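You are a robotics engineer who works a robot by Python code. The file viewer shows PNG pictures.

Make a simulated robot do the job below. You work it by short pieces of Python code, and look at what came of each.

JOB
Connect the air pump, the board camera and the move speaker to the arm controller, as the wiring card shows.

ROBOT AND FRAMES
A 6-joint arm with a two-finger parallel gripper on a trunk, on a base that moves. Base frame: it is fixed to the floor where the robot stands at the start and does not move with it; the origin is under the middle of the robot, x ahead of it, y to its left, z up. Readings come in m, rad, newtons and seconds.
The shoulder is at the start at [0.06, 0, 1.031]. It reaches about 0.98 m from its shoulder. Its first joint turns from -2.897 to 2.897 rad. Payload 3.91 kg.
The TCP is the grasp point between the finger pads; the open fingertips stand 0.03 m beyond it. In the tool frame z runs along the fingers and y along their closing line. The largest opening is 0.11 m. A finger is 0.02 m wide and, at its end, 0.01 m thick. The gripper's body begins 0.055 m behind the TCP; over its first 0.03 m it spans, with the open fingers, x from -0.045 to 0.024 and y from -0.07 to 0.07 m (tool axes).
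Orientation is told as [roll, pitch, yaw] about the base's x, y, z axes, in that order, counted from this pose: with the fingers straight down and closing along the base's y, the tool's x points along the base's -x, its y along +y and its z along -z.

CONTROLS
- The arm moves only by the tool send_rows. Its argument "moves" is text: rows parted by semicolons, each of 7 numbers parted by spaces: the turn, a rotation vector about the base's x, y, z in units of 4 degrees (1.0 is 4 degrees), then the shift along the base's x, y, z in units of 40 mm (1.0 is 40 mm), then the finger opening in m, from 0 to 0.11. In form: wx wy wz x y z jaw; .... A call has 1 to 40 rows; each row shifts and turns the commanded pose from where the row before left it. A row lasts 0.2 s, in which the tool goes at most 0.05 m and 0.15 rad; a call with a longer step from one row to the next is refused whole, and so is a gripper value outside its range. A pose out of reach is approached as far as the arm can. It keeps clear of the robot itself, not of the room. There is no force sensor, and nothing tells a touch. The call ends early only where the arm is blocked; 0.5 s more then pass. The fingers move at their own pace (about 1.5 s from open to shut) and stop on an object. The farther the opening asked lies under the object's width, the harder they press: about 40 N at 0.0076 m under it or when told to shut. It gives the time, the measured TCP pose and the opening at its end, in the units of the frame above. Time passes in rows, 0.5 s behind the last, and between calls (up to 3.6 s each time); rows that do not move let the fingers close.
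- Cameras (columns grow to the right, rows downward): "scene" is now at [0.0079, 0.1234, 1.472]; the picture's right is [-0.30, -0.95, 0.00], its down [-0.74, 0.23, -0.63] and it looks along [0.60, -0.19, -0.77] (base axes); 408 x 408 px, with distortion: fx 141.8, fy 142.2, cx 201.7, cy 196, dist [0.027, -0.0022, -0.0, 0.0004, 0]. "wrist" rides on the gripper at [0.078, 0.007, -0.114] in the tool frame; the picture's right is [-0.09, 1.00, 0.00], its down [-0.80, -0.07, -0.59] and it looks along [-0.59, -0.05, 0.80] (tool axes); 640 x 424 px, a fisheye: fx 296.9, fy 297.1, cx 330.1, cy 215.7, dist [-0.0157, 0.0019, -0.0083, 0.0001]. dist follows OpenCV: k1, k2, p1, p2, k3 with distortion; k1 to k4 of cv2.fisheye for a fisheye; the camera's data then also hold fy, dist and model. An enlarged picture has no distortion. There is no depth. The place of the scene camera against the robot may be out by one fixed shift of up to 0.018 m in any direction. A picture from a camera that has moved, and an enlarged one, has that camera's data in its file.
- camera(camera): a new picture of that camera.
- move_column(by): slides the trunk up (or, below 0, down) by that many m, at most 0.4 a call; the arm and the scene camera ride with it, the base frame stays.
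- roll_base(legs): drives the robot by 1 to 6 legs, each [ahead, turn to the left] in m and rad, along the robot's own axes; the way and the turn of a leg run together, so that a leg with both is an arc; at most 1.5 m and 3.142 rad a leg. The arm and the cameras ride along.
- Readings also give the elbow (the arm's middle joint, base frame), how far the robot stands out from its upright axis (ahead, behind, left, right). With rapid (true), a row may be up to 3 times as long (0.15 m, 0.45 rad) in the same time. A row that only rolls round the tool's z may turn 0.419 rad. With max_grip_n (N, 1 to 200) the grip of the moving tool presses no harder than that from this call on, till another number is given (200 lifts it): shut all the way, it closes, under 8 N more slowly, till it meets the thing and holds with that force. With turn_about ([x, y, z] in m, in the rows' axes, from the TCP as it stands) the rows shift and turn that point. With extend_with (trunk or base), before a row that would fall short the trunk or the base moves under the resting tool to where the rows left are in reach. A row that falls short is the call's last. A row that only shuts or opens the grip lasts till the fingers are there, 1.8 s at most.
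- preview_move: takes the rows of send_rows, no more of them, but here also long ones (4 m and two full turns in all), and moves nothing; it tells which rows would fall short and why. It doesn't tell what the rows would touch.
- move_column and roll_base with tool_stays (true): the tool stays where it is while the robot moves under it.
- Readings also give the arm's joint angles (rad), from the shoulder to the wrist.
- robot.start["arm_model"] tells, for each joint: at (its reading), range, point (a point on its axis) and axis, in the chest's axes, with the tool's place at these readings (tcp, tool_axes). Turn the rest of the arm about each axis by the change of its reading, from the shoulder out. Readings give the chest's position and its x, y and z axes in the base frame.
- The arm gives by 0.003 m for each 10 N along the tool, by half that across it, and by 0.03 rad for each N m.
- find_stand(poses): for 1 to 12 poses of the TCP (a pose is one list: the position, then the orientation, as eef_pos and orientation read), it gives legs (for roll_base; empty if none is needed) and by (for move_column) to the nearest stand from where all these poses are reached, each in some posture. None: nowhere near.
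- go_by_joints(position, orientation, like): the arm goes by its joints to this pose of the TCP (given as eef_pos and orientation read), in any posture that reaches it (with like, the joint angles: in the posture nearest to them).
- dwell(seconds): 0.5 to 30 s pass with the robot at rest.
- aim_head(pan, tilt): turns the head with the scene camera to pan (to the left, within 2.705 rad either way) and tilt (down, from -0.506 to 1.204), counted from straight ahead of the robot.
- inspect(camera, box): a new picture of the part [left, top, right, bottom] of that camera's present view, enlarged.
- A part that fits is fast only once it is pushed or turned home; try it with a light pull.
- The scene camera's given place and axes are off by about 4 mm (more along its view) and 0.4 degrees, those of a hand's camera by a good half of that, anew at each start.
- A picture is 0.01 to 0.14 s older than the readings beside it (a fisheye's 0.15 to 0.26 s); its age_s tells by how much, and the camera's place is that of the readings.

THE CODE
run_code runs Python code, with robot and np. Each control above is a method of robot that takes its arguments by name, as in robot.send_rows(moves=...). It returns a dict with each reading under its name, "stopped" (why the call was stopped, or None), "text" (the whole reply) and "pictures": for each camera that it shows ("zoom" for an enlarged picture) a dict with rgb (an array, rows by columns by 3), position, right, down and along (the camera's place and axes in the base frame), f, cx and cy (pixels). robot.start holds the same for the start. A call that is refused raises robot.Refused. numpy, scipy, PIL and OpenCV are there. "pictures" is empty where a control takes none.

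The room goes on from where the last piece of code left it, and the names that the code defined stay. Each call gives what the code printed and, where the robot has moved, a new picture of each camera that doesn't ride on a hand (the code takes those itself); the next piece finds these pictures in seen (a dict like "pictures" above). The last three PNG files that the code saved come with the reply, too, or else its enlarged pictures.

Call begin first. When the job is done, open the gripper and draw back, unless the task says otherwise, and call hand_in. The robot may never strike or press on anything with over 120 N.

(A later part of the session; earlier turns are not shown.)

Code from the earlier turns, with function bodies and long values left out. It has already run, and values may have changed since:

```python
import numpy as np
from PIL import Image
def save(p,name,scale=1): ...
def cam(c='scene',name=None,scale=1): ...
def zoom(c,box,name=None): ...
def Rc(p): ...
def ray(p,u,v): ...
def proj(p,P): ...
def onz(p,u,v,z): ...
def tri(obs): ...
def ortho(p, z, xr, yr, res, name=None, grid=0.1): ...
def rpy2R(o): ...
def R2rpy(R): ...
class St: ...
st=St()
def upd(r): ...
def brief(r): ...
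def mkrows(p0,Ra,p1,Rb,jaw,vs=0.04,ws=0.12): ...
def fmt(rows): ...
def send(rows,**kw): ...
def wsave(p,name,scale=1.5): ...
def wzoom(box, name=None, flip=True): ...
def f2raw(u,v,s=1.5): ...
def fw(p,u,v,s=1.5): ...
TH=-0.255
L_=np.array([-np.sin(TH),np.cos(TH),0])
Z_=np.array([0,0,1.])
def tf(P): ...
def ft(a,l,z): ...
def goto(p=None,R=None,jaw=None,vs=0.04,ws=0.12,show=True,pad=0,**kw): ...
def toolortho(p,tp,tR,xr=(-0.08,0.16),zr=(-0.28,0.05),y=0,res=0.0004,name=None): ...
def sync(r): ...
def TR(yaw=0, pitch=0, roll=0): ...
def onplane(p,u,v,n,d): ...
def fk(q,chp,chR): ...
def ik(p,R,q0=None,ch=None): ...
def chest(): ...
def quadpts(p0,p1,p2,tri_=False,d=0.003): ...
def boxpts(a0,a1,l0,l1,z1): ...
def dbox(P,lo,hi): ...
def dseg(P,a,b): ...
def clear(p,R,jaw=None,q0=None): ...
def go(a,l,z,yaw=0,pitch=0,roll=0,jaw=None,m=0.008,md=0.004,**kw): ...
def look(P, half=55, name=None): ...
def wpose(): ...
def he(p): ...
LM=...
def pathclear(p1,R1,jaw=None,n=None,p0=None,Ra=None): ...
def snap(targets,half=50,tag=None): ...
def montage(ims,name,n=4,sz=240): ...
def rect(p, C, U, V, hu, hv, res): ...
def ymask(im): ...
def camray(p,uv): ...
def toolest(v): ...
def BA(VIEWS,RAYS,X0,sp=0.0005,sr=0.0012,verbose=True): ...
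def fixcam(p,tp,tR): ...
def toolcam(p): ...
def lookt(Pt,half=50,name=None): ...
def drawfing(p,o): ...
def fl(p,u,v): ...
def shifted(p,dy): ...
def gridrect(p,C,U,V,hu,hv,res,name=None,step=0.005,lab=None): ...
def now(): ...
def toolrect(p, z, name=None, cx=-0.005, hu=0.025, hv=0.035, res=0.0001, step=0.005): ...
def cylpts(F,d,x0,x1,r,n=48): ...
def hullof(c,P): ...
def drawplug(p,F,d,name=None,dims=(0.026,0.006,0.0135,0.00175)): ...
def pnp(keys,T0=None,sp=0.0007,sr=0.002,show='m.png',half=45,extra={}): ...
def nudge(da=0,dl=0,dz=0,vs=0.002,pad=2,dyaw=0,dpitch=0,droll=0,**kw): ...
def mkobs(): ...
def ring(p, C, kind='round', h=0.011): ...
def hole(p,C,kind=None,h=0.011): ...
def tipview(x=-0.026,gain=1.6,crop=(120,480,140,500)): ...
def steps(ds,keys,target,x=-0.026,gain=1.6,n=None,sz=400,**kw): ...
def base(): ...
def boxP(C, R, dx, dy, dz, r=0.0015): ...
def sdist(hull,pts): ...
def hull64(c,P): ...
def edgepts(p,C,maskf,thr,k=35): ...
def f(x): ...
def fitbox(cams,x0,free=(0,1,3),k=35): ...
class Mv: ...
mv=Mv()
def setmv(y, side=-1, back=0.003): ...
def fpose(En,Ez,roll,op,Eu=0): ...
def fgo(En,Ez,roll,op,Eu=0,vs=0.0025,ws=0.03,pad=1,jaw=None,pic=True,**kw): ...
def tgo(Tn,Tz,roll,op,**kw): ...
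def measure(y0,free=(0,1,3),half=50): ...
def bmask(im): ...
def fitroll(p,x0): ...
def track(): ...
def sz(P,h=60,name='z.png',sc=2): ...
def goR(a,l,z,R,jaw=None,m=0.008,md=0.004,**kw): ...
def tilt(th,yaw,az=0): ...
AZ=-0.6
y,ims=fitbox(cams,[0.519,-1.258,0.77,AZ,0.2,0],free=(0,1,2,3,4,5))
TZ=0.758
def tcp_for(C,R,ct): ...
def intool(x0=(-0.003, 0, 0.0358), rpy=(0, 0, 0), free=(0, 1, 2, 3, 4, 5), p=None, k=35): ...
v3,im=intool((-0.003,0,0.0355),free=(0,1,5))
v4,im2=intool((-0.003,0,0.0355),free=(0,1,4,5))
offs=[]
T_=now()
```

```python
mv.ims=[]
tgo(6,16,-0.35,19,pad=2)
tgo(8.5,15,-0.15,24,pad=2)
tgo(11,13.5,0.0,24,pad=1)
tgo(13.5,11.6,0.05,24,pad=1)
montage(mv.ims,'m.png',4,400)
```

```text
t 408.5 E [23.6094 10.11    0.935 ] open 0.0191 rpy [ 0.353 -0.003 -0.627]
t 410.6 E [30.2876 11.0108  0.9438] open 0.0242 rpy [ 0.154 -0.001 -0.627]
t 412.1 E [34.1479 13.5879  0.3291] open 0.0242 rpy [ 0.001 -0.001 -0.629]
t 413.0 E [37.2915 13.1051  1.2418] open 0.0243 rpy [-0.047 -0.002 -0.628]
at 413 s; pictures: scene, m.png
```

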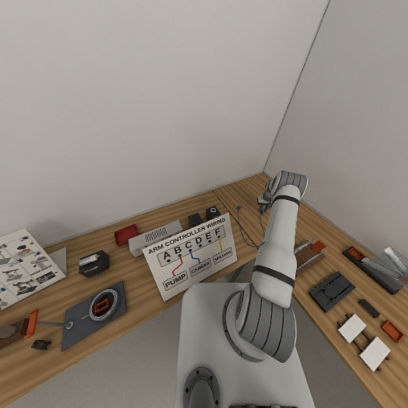

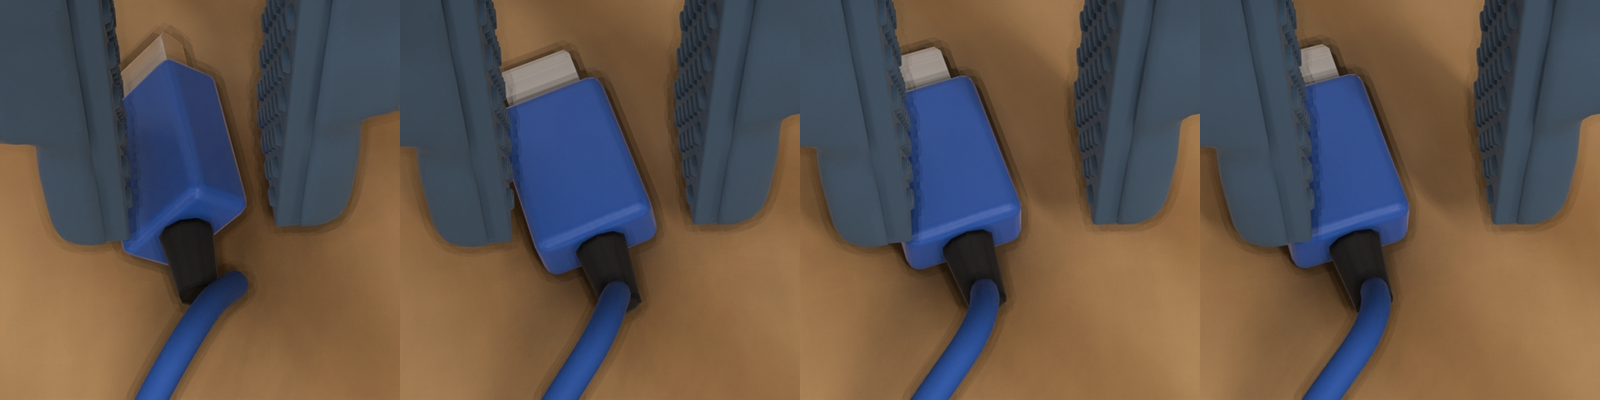

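```python
mv.ims=[]
tgo(12,16,0.0,24,pad=2)
tgo(5,24,0.0,32,pad=2,vs=0.005)
tgo(-1,40,0.0,32,pad=4,vs=0.008)
montage(mv.ims,'m.png',3,500)
now(); wsave(st.raw,'w.png')
```

```text
t 413.8 E [36.6098 15.7879 -0.189 ] open 0.0242 rpy [ 0.001  0.001 -0.628]
t 414.7 E [37.2665 24.4841  0.4934] open 0.0319 rpy [ 0.001  0.001 -0.628]
t 416.2 E [30.3345 39.9842 -0.6063] open 0.0319 rpy [ 0.001  0.003 -0.628]
at 416 s; pictures: scene, m.png, w.png
```

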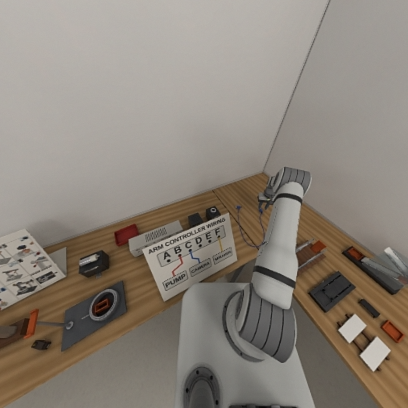

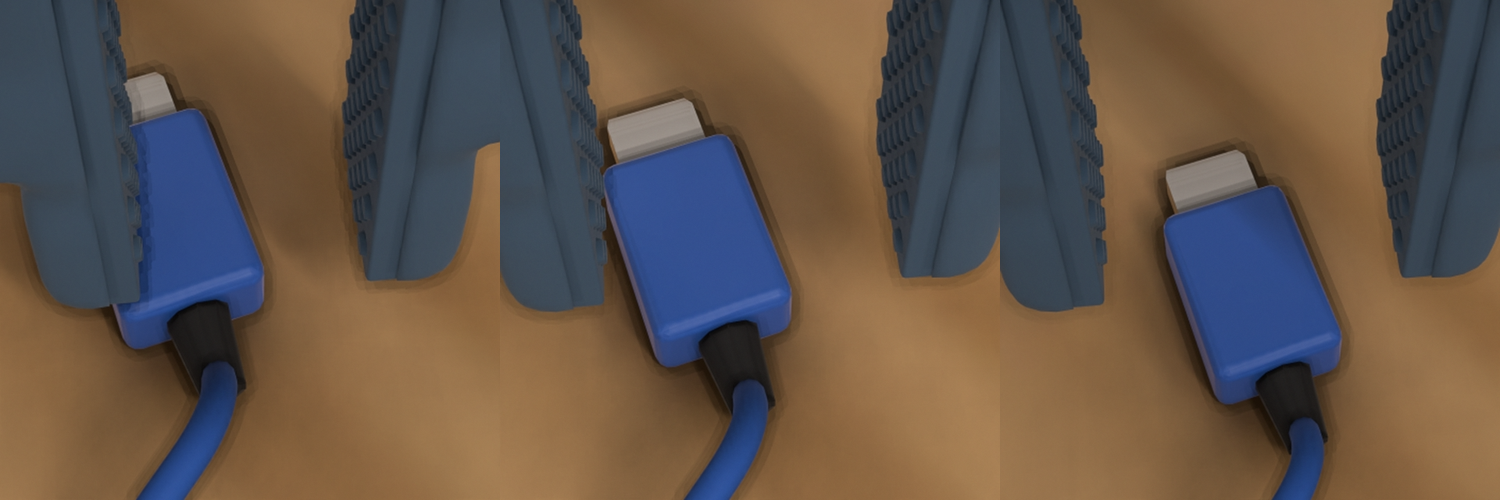

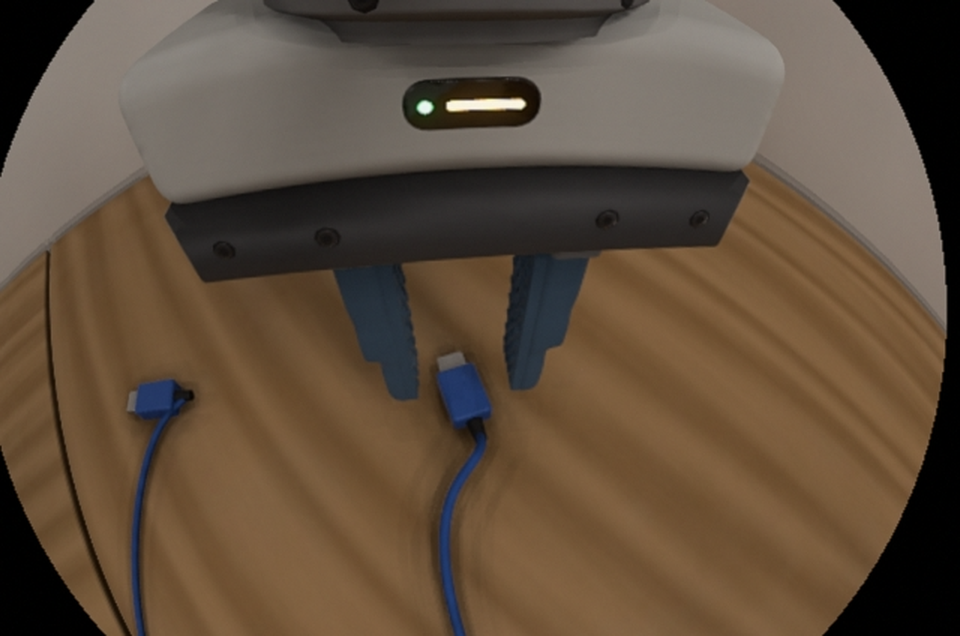

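```python
V=fixcam(st.raw,*st.T); C0=onz(*fw(V,464,394),0.765); print(tf(C0))
cams=[fixcam(look(C0,50),*st.T)]
c=tf(C0)
go(c[0],c[1],0.86,AZ+0.2,jaw=0.08,vs=0.015); go(c[0],c[1],0.86,AZ+1.7,pad=3); cams.append(fixcam(look(C0,55),*now()))
y,ims=fitbox(cams,[c[0],c[1],0.764,AZ+0.2,0.0,np.pi/2],free=(0,1,2,3,4,5)); montage(ims,'m.png',2,600)
```

```text
[ 0.5092 -1.2774  0.765 ]
t 417.2 at [ 0.5083 -1.2763  0.8603] rpy [ 0.003  0.002 -0.4  ] open 0.0795 {'card': ('upper', 0.225), 'dev': ('body', 0.232), 'parts': ('cam', 0.194)}
t 420.4 at [ 0.5108 -1.277   0.8596] rpy [0.001 0.001 1.104] open 0.0795 {'card': ('upper', 0.234), 'dev': ('body', 0.239), 'parts': ('cam', 0.188)}
box [ 0.5103 -1.2769  0.7631 -0.3747 -0.0383  1.5981] res 0.9
at 420 s; pictures: scene, m.png
```

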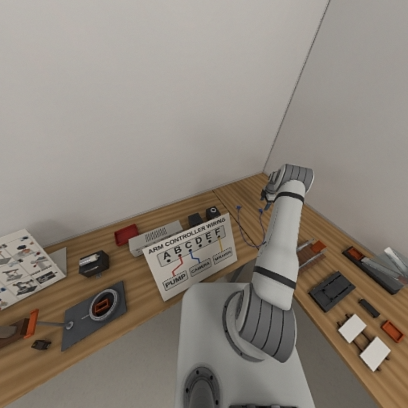

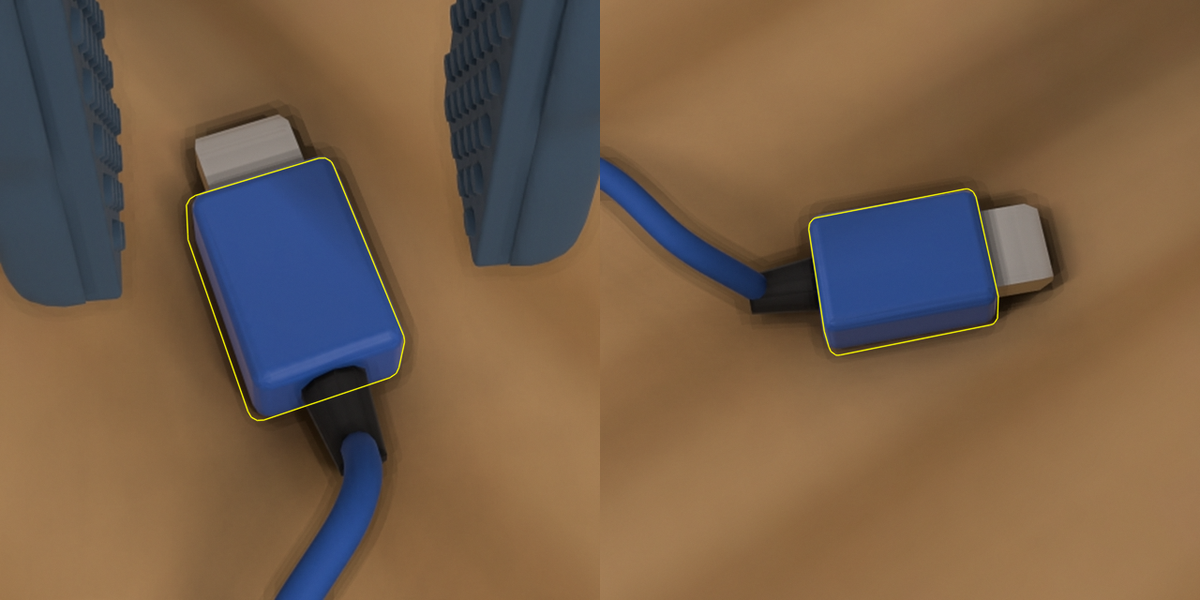

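```python
BD=np.array([0.0258,0.0105,0.0181])
off=np.array([0.0004,0,-0.0005])
g=y[:2]-0.003*np.array([np.cos(y[3]),np.sin(y[3])])-off[:2]
go(g[0],g[1],0.85,y[3],jaw=0.034)
go(g[0],g[1],0.812,y[3],vs=0.012,pad=3); T_=now(); print(tf(T_[0]-st.cp))
v,im=intool((-0.003,0,T_[0][2]-0.7632),(np.pi/2,0,0),free=(0,1,5))
d=st.cR@np.array([v[0]+0.003,v[1],0]); c=tf(st.cp+d)
go(c[0],c[1],0.7912,y[3]+v[5],vs=0.006,pad=3); T_=now(); print(tf(T_[0]))
v2,im2=intool((-0.003,0,T_[0][2]-0.7632),(np.pi/2,0,0),free=(0,1,5)); montage([im,im2],'m.png',2,560)
```

```text
t 423.5 at [ 0.5078 -1.2736  0.8482] rpy [ 0.001  0.004 -0.379] open 0.0376 {'card': ('upper', 0.232), 'dev': ('body', 0.237), 'parts': ('cam', 0.186)}
t 425.0 at [ 0.5062 -1.274   0.8105] rpy [ 0.002  0.003 -0.377] open 0.0338 {'card': ('upper', 0.216), 'dev': ('body', 0.234), 'parts': ('cam', 0.187)}
[ 0.0001  0.0016 -0.0018]
   in tool mm [-3.4075 -1.598  47.0179] rpy [ 1.5708  0.     -0.0011] res 0.87
t 426.5 at [ 0.5074 -1.2766  0.7902] rpy [ 0.002  0.003 -0.377] open 0.0338 {'card': ('upper', 0.206), 'dev': ('body', 0.234), 'parts': ('cam', 0.187)}
[ 0.5073 -1.2763  0.7905]
   in tool mm [-2.4689 -0.1022 27.2917] rpy [ 1.5708  0.     -0.0053] res 0.81
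at 427 s; pictures: scene, m.png
```

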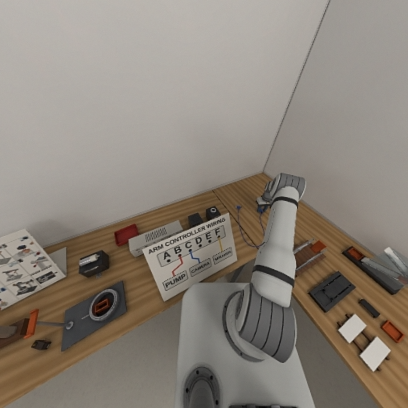

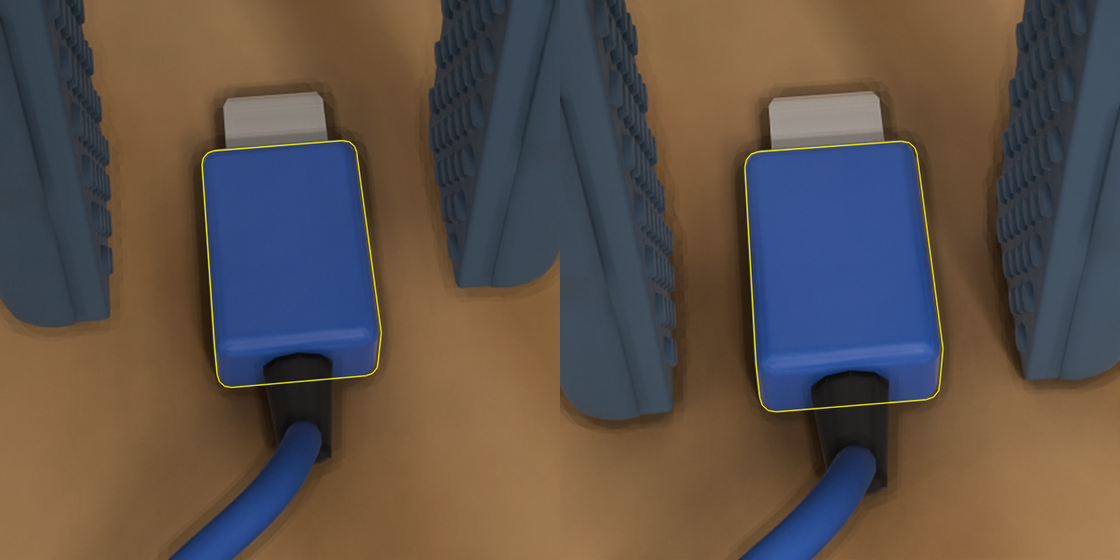

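```python
goto(jaw=0.0,max_grip_n=50); goto(pad=3)
c=tf(st.cp); go(c[0],c[1],0.84,y[3],vs=0.01,pad=2)
v3,im=intool((-0.0025,0,0.0273),(np.pi/2,0,0),free=(0,1,5)); Zheld=lookt([-0.012,0,0.027],45,'z.png')
go(0.47,-1.20,1.05,0.0,vs=0.02)
go(0.48,-1.15,1.33,0.6,vs=0.02,pad=3)
z1=sz(ft(0.52,-1.13,0.95),60,'z1.png',1.5); now(); wsave(st.raw,'w.png')
```

```text
t 427.3 pos [0.1691, -1.3635, 0.7899] rpy [0.0, 0.003, -0.632] open 0.0168 q [0.435, 1.236, 0.0, 1.127, -0.002, 0.784, -0.511] stopped None
t 428.2 pos [0.1691, -1.3635, 0.7899] rpy [0.002, 0.003, -0.632] open 0.0168 q [0.435, 1.236, 0.0, 1.127, -0.002, 0.784, -0.511] stopped None
t 429.7 at [ 0.5094 -1.2761  0.8406] rpy [ 0.002  0.003 -0.377] open 0.0168 {'card': ('upper', 0.206), 'dev': ('body', 0.236), 'parts': ('cam', 0.187)}
   in tool mm [-3.6822 -0.3486 27.3   ] rpy [1.5708 0.     0.0018] res 0.49
t 432.6 at [ 0.4732 -1.1973  1.0498] rpy [ 0.001 -0.004  0.001] open 0.0168 {'card': ('body', 0.226), 'dev': ('body', 0.235), 'parts': ('cam', 0.188)}
t 436.5 at [ 0.4816 -1.1499  1.3299] rpy [-0.001 -0.005  0.595] open 0.0168 {'card': ('body', 0.226), 'dev': ('fing', 0.28), 'parts': ('fing', 0.253)}
3.42 times; it has an f, cx and cy of its own (408, 408, 3) 485.5 41.3 200.5
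at 437 s; pictures: scene, z.png, z1.png, w.png
```

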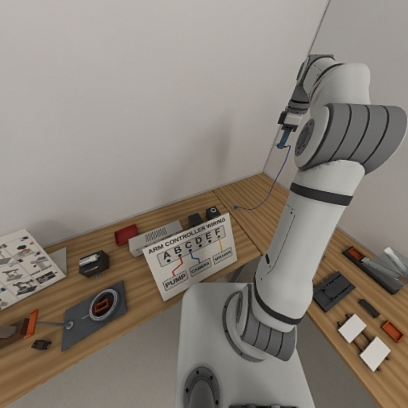

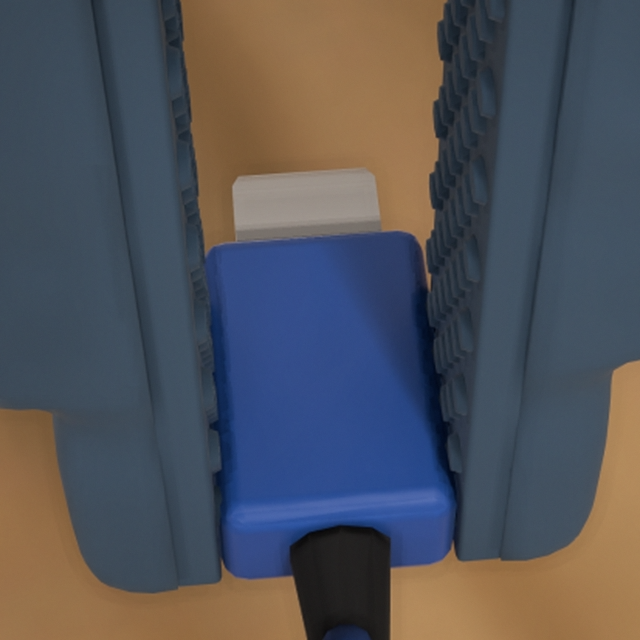

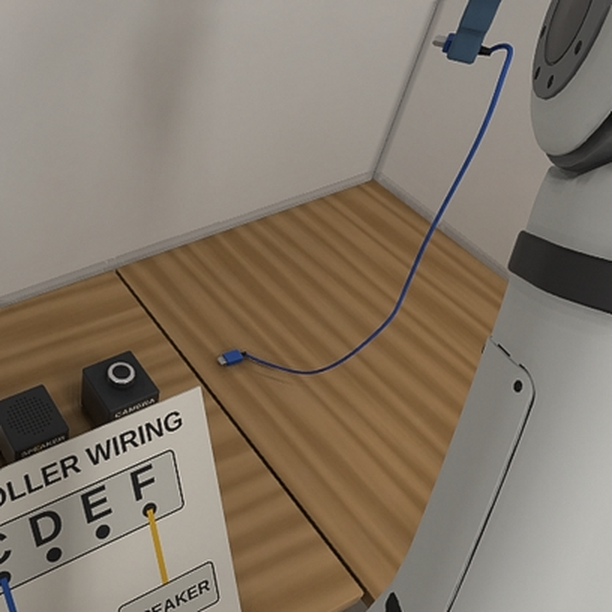

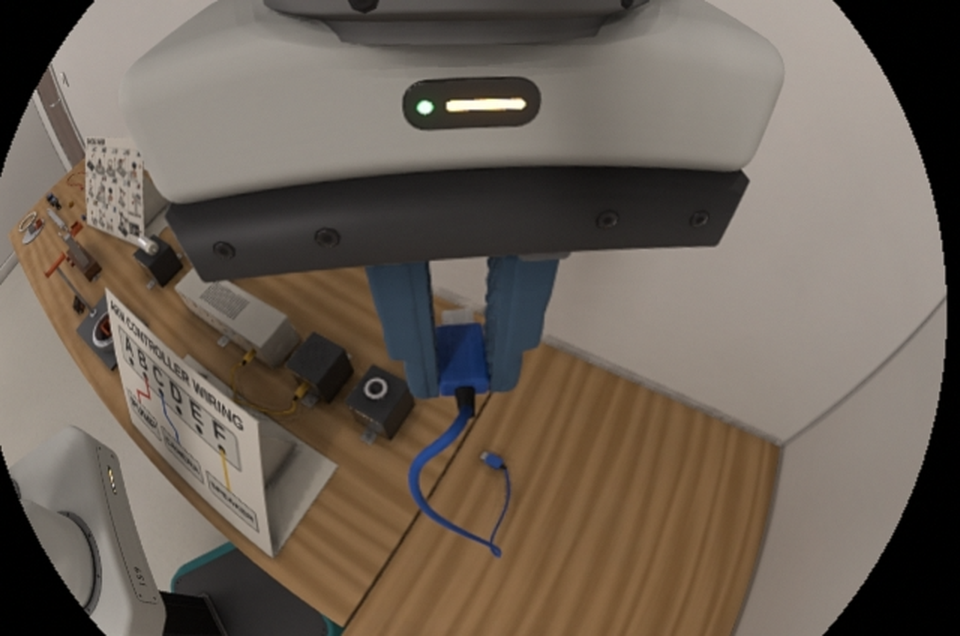

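```python
go(0.42,-1.21,1.24,1.3,vs=0.02,ws=0.1)
go(0.36,-1.13,1.12,1.3,vs=0.02)
go(0.42,-1.05,1.0,0.6,vs=0.02,ws=0.1)
go(0.51,-1.01,0.87,0.0,vs=0.02,ws=0.1,pad=3)
z1=sz(ft(0.47,-1.1,0.80),45,'z1.png',1.5); T_=now(); wsave(st.raw,'w.png')
p=look(LM['K'],35); gridrect(fixcam(p,*T_),LM['K'],-L_,Z_,0.025,0.025,0.0001,'g.png'); ZK3=fixcam(p,*T_)
```

```text
t 440.3 at [ 0.4194 -1.2088  1.24  ] rpy [0.003 0.004 1.295] open 0.0168 {'card': ('upper', 0.316), 'dev': ('fing', 0.435), 'parts': ('fing', 0.326)}
t 442.9 at [ 0.3596 -1.1278  1.1185] rpy [0.003 0.    1.302] open 0.0168 {'card': ('fing', 0.233), 'dev': ('fing', 0.333), 'parts': ('fing', 0.196)}
t 445.4 at [ 0.4208 -1.0472  1.001 ] rpy [ 0.001 -0.001  0.603] open 0.0167 {'card': ('body', 0.086), 'dev': ('fing', 0.188), 'parts': ('fing', 0.181)}
t 448.3 at [ 0.5104 -1.0071  0.8691] rpy [-0.001 -0.002 -0.002] open 0.0167 {'card': ('body', 0.038), 'dev': ('fing', 0.056), 'parts': ('cam', 0.195)}
4.56 times; it has an f, cx and cy of its own (408, 408, 3) 647.2 8.4 100.1
at 448 s; pictures: scene, z1.png, w.png, g.png
```

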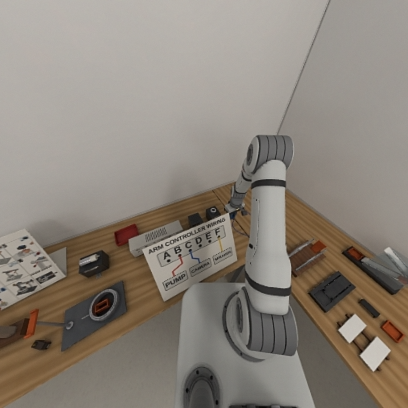

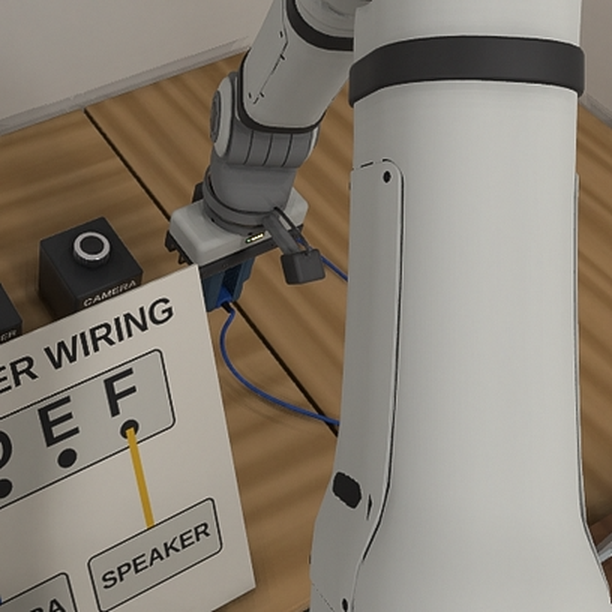

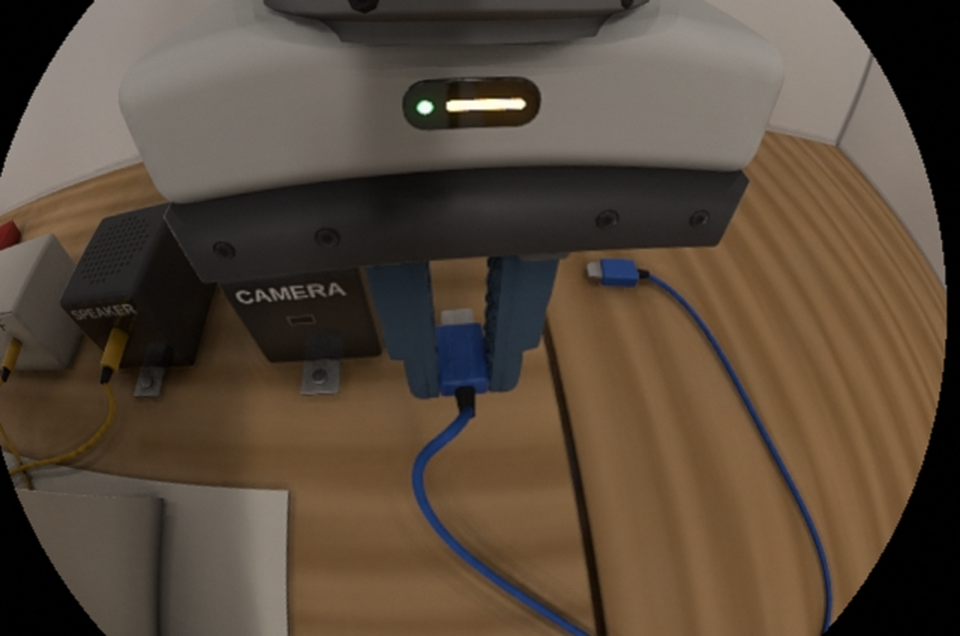

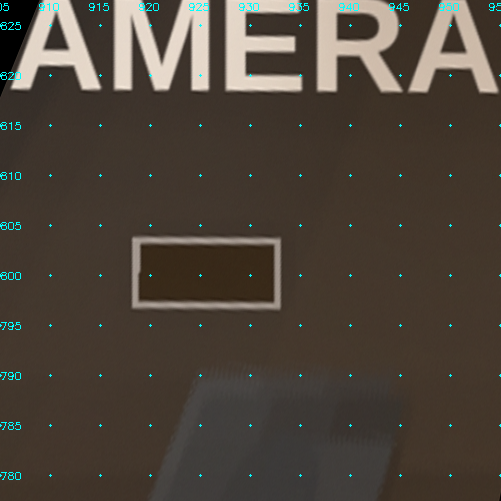

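```python
LMold=dict(LM)
LM['K']=ft(0.569,-0.926,0.8015)
go(0.535,-0.975,0.832,0.003,vs=0.015,pad=3); T_=now(); ZK4=fixcam(look(LM['K'],35),*T_)
go(0.536,-0.9265,0.8295,0.003,vs=0.012,pad=3); T_=now(); ZK5=fixcam(look(LM['K'],30),*T_); print(tf(T_[0]))
ob=[]
for c in (ZK3,ZK4,ZK5):
    o,im=ring(c,LM['K'],'usb',0.014); print(o and tf(o[1]))
    if o: ob.append((c,*o[0]))
X_,e=tri(ob); print(tf(X_),e)
tipT=np.array([-0.027,-0.0003,0.0273])
Image.fromarray(tipview(-0.026,1.5,(0,640,0,640))).save('z.png'); wsave(st.raw,'w.png')
```

```text
t 449.8 at [ 0.5368 -0.9734  0.8316] rpy [0.    0.    0.004] open 0.0167 {'card': ('cam', 0.037), 'dev': ('fing', 0.02), 'parts': ('cam', 0.219)}
t 451.5 at [ 0.5368 -0.9253  0.8299] rpy [0.    0.    0.004] open 0.0167 {'card': ('cam', 0.015), 'dev': ('fing', 0.018), 'parts': ('cam', 0.251)}
[ 0.5364 -0.9256  0.8298]
[ 0.569  -0.9262  0.8016]
[ 0.569  -0.9258  0.8021]
[ 0.569  -0.9268  0.8038]
[ 0.5678 -0.9267  0.804 ] [0.0006, 0.0005, 0.0008]
at 452 s; pictures: scene, z.png, w.png
```

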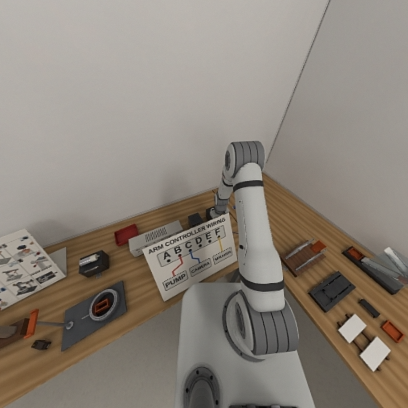

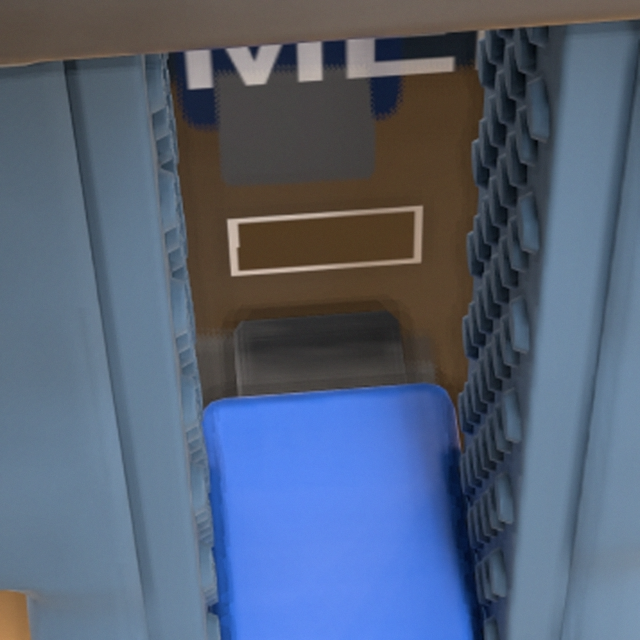

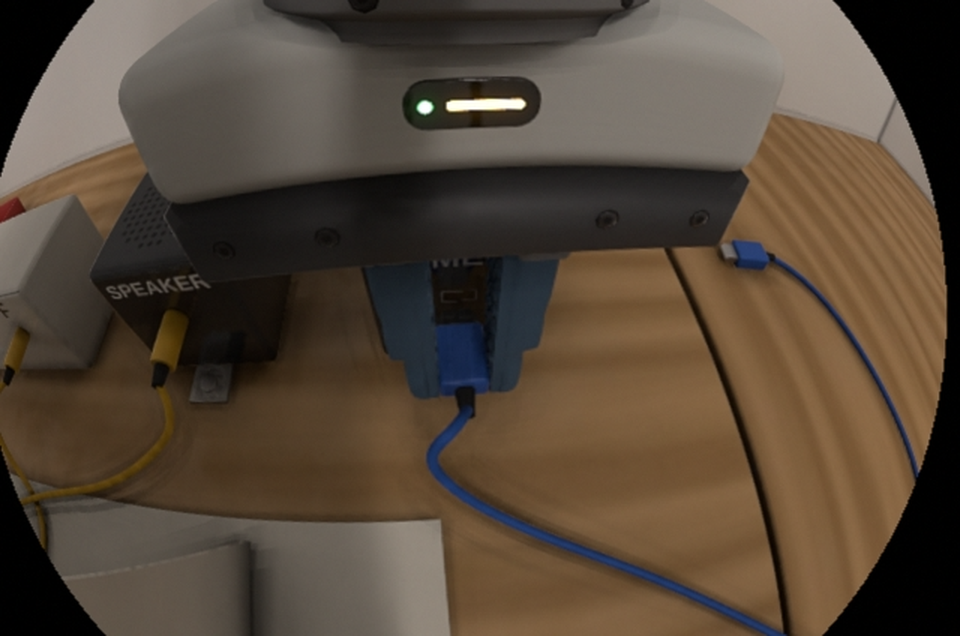

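```python
def vsteps(ds,x=-0.026,gain=1.5,sz_=480,crop=(100,500,120,520),**kw):
    ims=[]
    for d in ds:
        nudge(*d,**kw); T_=now(); print('      act-cmd',tf(T_[0]-st.cp)*1000,'rpy',R2rpy(T_[1])-[0,0,TH]); ims.append(tipview(x,gain,crop))
    montage(ims,'m.png',len(ims),sz_)
vsteps([(3,-1.35,0.7),(2.5,0,0)])
```

```text
t 452.4 cmd [ 0.539  -0.9278  0.8302] read-cmd [-0.6437  1.1825 -0.1   ] rpy [0.    0.    0.004] open 0.0167
      act-cmd [0.0481 1.5587 0.4189] rpy [-0.0005  0.0002  0.0051]
t 453.3 cmd [ 0.5415 -0.9278  0.8302] read-cmd [ 0.8067  1.4889 -0.2   ] rpy [0.    0.    0.004] open 0.0167
      act-cmd [0.9091 1.6604 0.2518] rpy [0.0002 0.0003 0.0052]
at 453 s; pictures: scene, m.png
```

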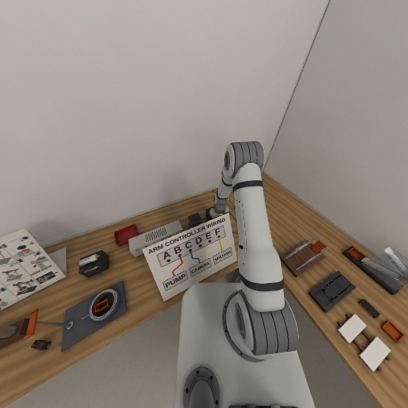

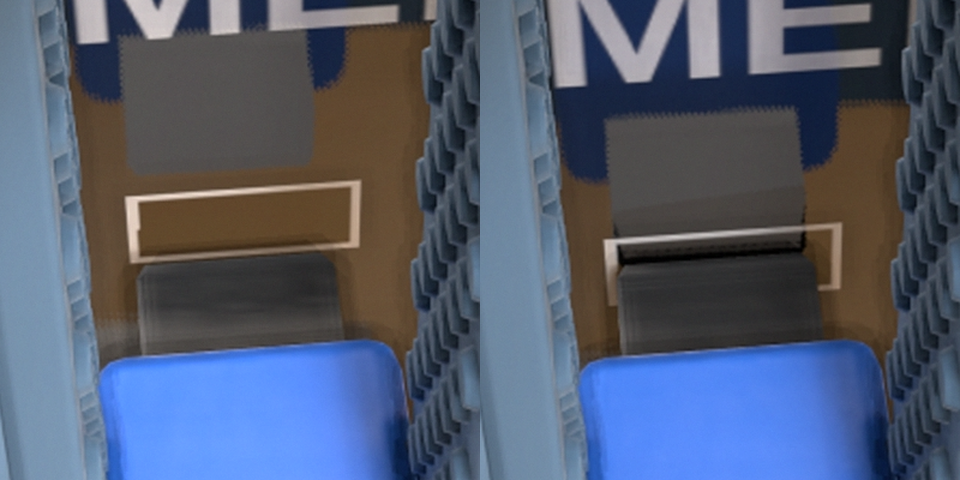

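```python
vsteps([(-0.5,-0.9,-0.9),(2.0,0,0),(2.5,0,0)])
```

```text
t 454.0 cmd [ 0.541  -0.9287  0.8293] read-cmd [1.1848 2.4605 0.7   ] rpy [0.    0.    0.004] open 0.0167
      act-cmd [1.3264 2.6085 1.119 ] rpy [0.0002 0.0003 0.0052]
t 454.7 cmd [ 0.543  -0.9287  0.8293] read-cmd [1.8438 3.3603 0.8   ] rpy [0.    0.    0.004] open 0.0167
      act-cmd [1.6885 2.8745 0.594 ] rpy [-0.0007 -0.0003  0.0062]
t 455.6 cmd [ 0.5455 -0.9287  0.8293] read-cmd [-0.122   3.2929  1.    ] rpy [0.    0.002 0.004] open 0.0167
      act-cmd [-0.3748  2.7102  0.542 ] rpy [-0.0001  0.0026  0.0047]
at 456 s; pictures: scene, m.png
```

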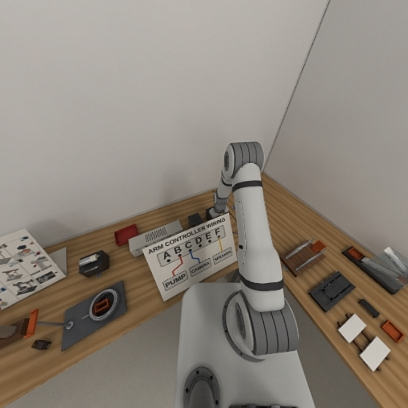

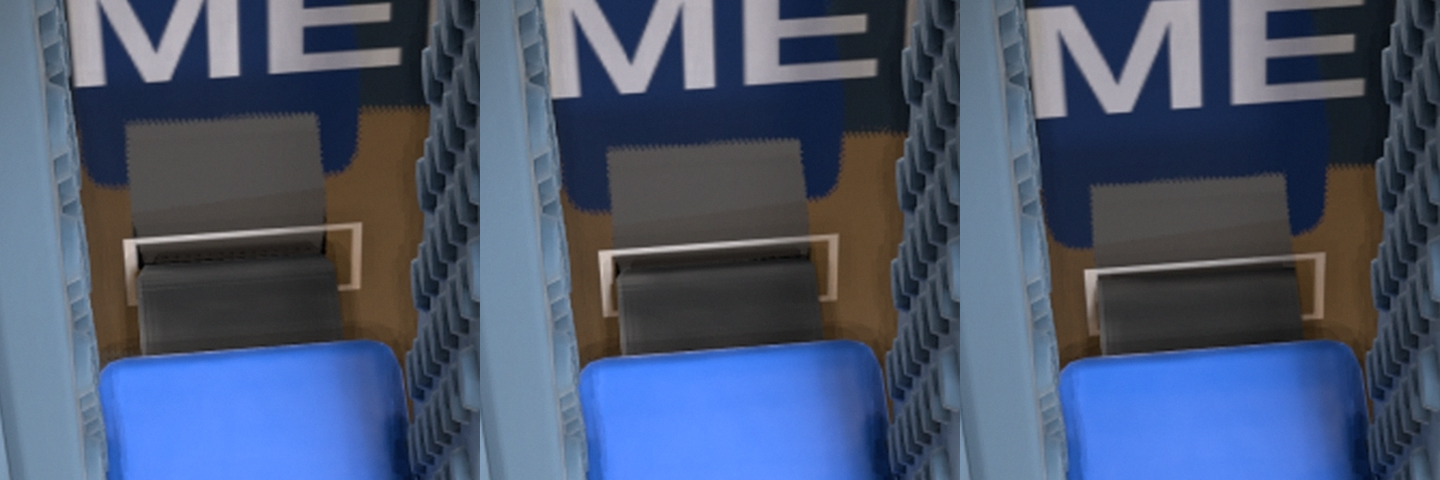

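```python
vsteps([(2,-0.7,-0.3),(3,0,0),(3,0,0),(2,0,0)],x=-0.02,sz_=390)
```

```text
t 456.5 cmd [ 0.5475 -0.9294  0.829 ] read-cmd [-1.2809  2.352  -0.9   ] rpy [-0.001  0.004  0.006] open 0.0167
      act-cmd [-1.6773  2.9803  0.2094] rpy [0.0004 0.0053 0.0057]
t 457.4 cmd [ 0.5505 -0.9294  0.829 ] read-cmd [-3.1531  3.576   0.9   ] rpy [-0.001  0.008  0.005] open 0.0167
      act-cmd [-3.128   3.14    1.3496] rpy [-0.0001  0.0084  0.0052]
t 458.3 cmd [ 0.5535 -0.9294  0.829 ] read-cmd [-1.7065  2.7717  1.1   ] rpy [-0.001  0.006  0.005] open 0.0167
      act-cmd [-2.026   3.2225  1.0096] rpy [0.0004 0.0069 0.0055]
t 459.0 cmd [ 0.5555 -0.9294  0.829 ] read-cmd [-3.3194  2.8726  0.6   ] rpy [0.001 0.01  0.005] open 0.0167
      act-cmd [-3.2471  2.5389  0.5668] rpy [0.0011 0.0099 0.0049]
at 459 s; pictures: scene, m.png
```

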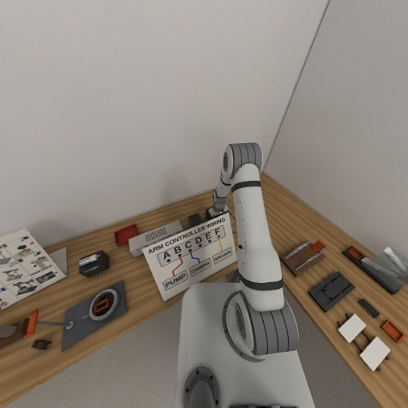

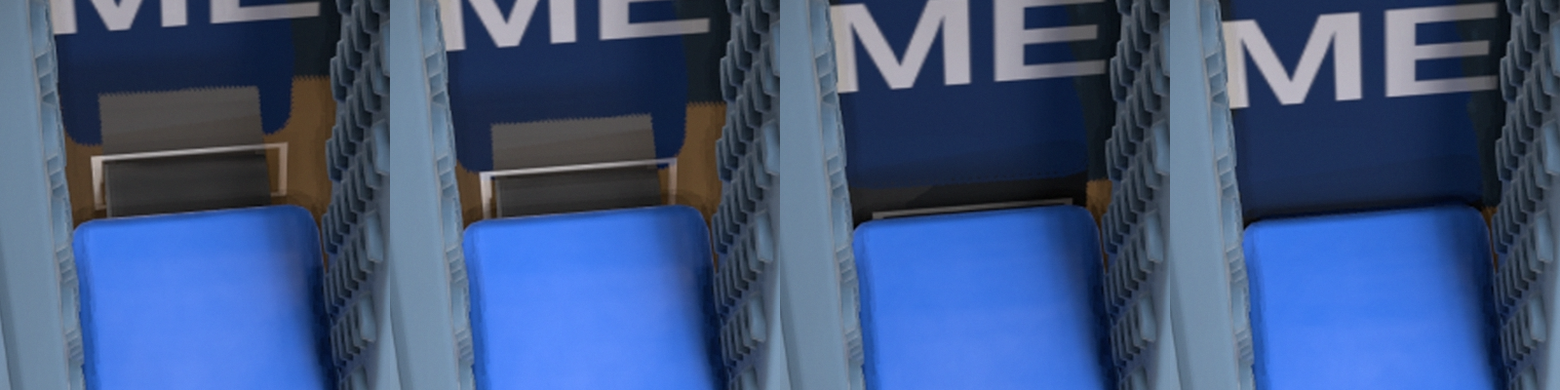

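```python
vsteps([(1.5,0,0),(-5,0,0),(-2,0,0)],x=-0.02,sz_=390)
```

```text
t 459.7 cmd [ 0.557  -0.9294  0.829 ] read-cmd [-4.7226  2.8978  0.6   ] rpy [0.003 0.014 0.002] open 0.0167
      act-cmd [-4.2721  2.7316  0.6395] rpy [0.0025 0.0139 0.0038]
t 460.8 cmd [ 0.552  -0.9294  0.829 ] read-cmd [0.0838 2.8473 0.5   ] rpy [0.002 0.005 0.006] open 0.0167
      act-cmd [0.3256 2.9795 0.7442] rpy [0.0025 0.0046 0.0065]
t 461.5 cmd [ 0.55   -0.9294  0.829 ] read-cmd [1.8903 2.7969 0.4   ] rpy [ 0.    -0.001  0.007] open 0.0167
      act-cmd [2.6357 3.0196 0.8801] rpy [ 0.0008 -0.0011  0.0077]
at 462 s; pictures: scene, m.png
```

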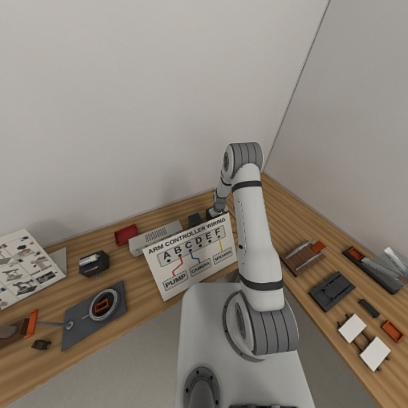

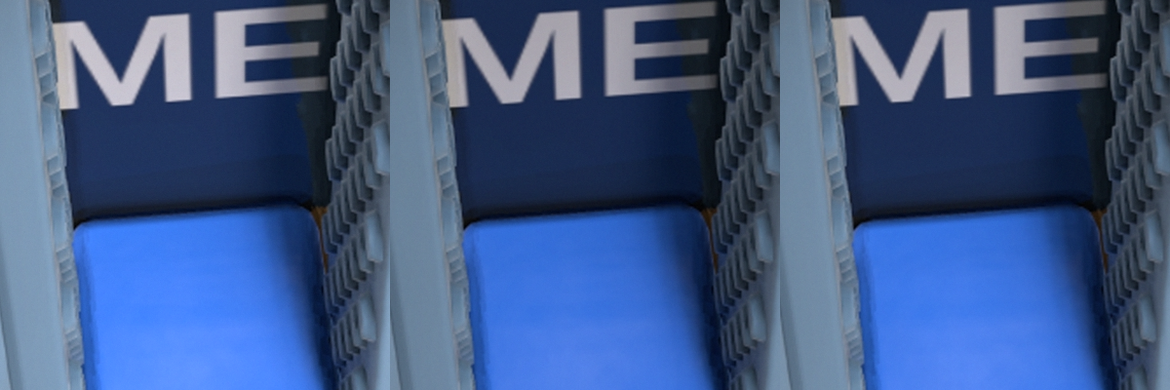

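```python
nudge(2,0.8,0.3); goto(jaw=0.034,pad=1)
go(0.549,-0.9286,0.86,0.003,vs=0.008,pad=2,m=0.006,md=0.003)
now(); wsave(st.raw,'w.png')
go(0.549,-1.03,0.865,0.003,vs=0.015,m=0.006,md=0.002)
go(0.58,-1.14,0.90,0.6,vs=0.02,pad=3,jaw=0.034)
goto(jaw=0.07,pad=2)
T_=now(); wsave(st.raw,'w2.png')
C0=ft(0.608,-1.147,0.7635); cams=[fixcam(look(C0,55),*T_)]
y,ims=fitbox(cams,[0.608,-1.147,0.7632,1.0,0.0,np.pi/2],free=(0,1,3)); montage(ims,'m.png',1,600)
```

```text
t 462.4 cmd [ 0.552  -0.9286  0.8293] read-cmd [-0.0382  2.1189  0.1   ] rpy [0.001 0.004 0.005] open 0.0167
t 463.4 pos [0.3019, -1.0341, 0.8285] rpy [0.001, 0.004, -0.25] open 0.034 q [-0.101, 0.874, 0.0, 1.885, -0.005, 0.386, -0.356] stopped None
Traceback (most recent call last):
  File "code99", line 3, in <module>
    go(0.549,-0.9286,0.86,0.003,vs=0.008,pad=2,m=0.006,md=0.003)
    ~~^^^^^^^^^^^^^^^^^^^^^^^^^^^^^^^^^^^^^^^^^^^^^^^^^^^^^^^^^^
  File "code20", line 15, in go
    if w['card'][1]<m or w['parts'][1]<m or w['dev'][1]<md or 'ik' in w: raise RuntimeError('clearance %s'%w)
                                                                         ^^^^^^^^^^^^^^^^^^^^^^^^^^^^^^^^^^^^
RuntimeError: clearance {'card': ('cam', 0.012), 'dev': ('fing', 0.002), 'parts': ('cam', 0.291)}
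at 463 s; pictures: scene
```

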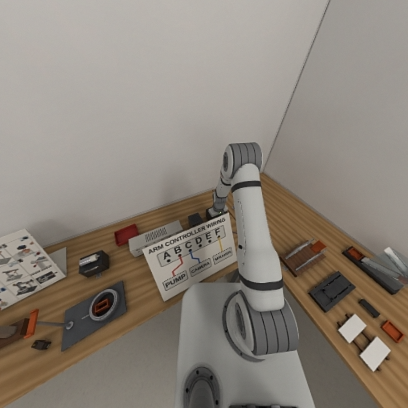

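```python
go(0.547,-0.9286,0.858,0.003,vs=0.008,pad=2,m=0.006,md=0.001)
now(); wsave(st.raw,'w.png')
go(0.549,-1.03,0.865,0.003,vs=0.015,m=0.006,md=0.002)
go(0.58,-1.14,0.90,0.6,vs=0.02,pad=3,jaw=0.034)
goto(jaw=0.07,pad=2)
T_=now(); wsave(st.raw,'w2.png')
C0=ft(0.608,-1.147,0.7635); cams=[fixcam(look(C0,55),*T_)]
y,ims=fitbox(cams,[0.608,-1.147,0.7632,1.0,0.0,np.pi/2],free=(0,1,3)); montage(ims,'m.png',1,600)
```

```text
t 464.7 at [ 0.5492 -0.9268  0.8584] rpy [0.001 0.004 0.005] open 0.034 {'card': ('cam', 0.011), 'dev': ('fing', 0.002), 'parts': ('cam', 0.29)}
t 466.6 at [ 0.5514 -1.0287  0.8665] rpy [0.001 0.004 0.005] open 0.034 {'card': ('cam', 0.011), 'dev': ('fing', 0.011), 'parts': ('cam', 0.244)}
t 468.5 at [ 0.5834 -1.1388  0.8998] rpy [ 0.004 -0.002  0.593] open 0.034 {'card': ('cam', 0.086), 'dev': ('fing', 0.032), 'parts': ('cam', 0.244)}
t 469.9 pos [0.2775, -1.2491, 0.8999] rpy [0.004, -0.002, 0.338] open 0.0698 q [0.202, 0.941, 0.0, 1.419, 0.003, 0.784, -1.257] stopped None
box [ 0.6192 -1.1244  0.7632  1.4404  0.      1.5708] res 0.89
at 470 s; pictures: scene, w.png, w2.png, m.png
```

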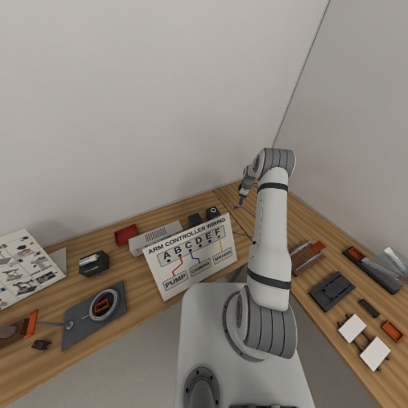

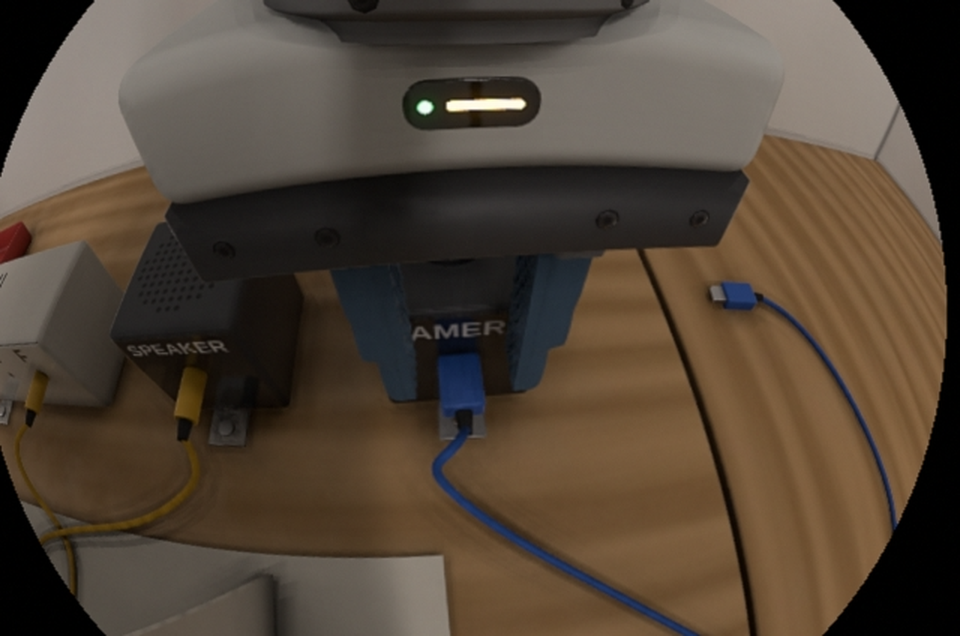

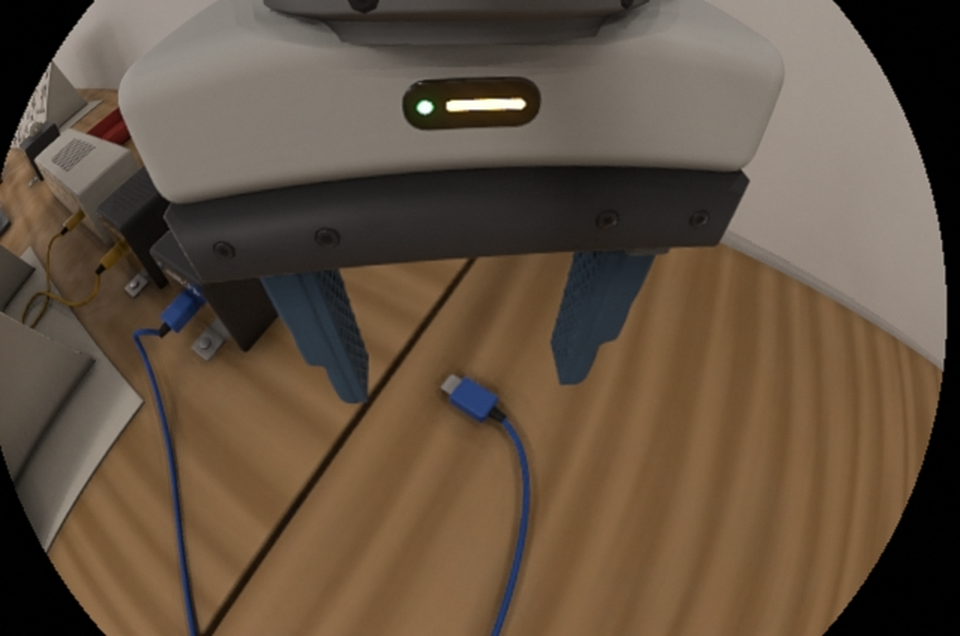

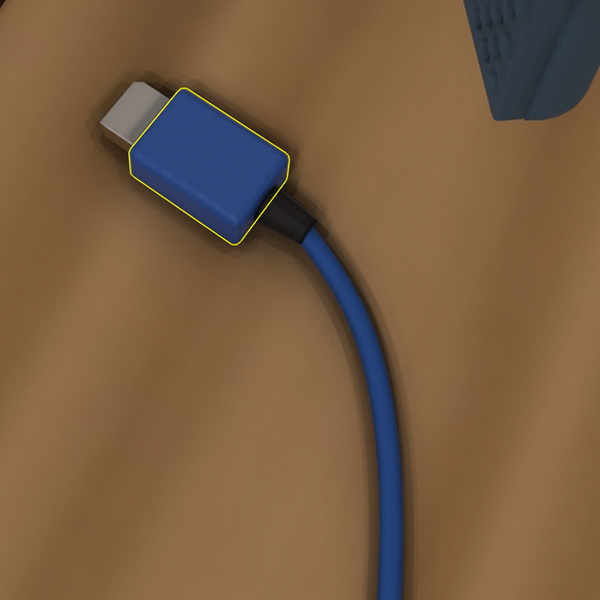

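```python
def grasp_usb(y):
    off=tf(st.T[0]-st.cp)
    g=y[:2]-0.003*np.array([np.cos(y[3]),np.sin(y[3])])-off[:2]
    go(g[0],g[1],0.85,y[3],jaw=0.034,vs=0.02)
    go(g[0],g[1],0.812,y[3],vs=0.012,pad=3); T_=now(); print(tf(T_[0]-st.cp)); dz=(T_[0]-st.cp)[2]
    cams.append(fixcam(look(ft(*y[:3]),50),*T_)); fitbox(cams,y,free=(0,1,2,3,4,5))
    v,im=intool((-0.003,0,T_[0][2]-0.7632),(np.pi/2,0,0),free=(0,1,5))
    d=st.cR@np.array([v[0]+0.003,v[1],0]); c=tf(st.cp+d)
    go(c[0],c[1],0.7905-0.7*dz,y[3]+v[5],vs=0.006,pad=3); T_=now(); print(tf(T_[0]))
    v2,im2=intool((-0.003,0,T_[0][2]-0.7632),(np.pi/2,0,0),free=(0,1,5)); montage([im,im2],'m.png',2,560)
grasp_usb(y)
```

```text
t 472.0 at [ 0.6179 -1.1254  0.8502] rpy [ 0.006 -0.003  1.44 ] open 0.034 {'card': ('fore', 0.177), 'dev': ('body', 0.118), 'parts': ('cam', 0.274)}
t 473.5 at [ 0.6179 -1.1263  0.8115] rpy [ 0.005 -0.004  1.438] open 0.034 {'card': ('fore', 0.159), 'dev': ('body', 0.11), 'parts': ('upper', 0.301)}
[0.0016 0.0025 0.0006]
box [ 0.6186 -1.124   0.7643  1.4173  0.0504  1.4981] res 1.28
   in tool mm [-3.3438 -0.7989 49.3928] rpy [1.5708 0.     0.0057] res 0.63
t 475.0 at [ 0.6172 -1.126   0.7903] rpy [-0.001 -0.001  1.447] open 0.034 {'card': ('fore', 0.15), 'dev': ('body', 0.11), 'parts': ('upper', 0.293)}
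[ 0.6176 -1.1267  0.7905]
   in tool mm [-3.1643 -0.501  27.324 ] rpy [1.5708 0.     0.0054] res 0.72
at 475 s; pictures: scene, m.png
```

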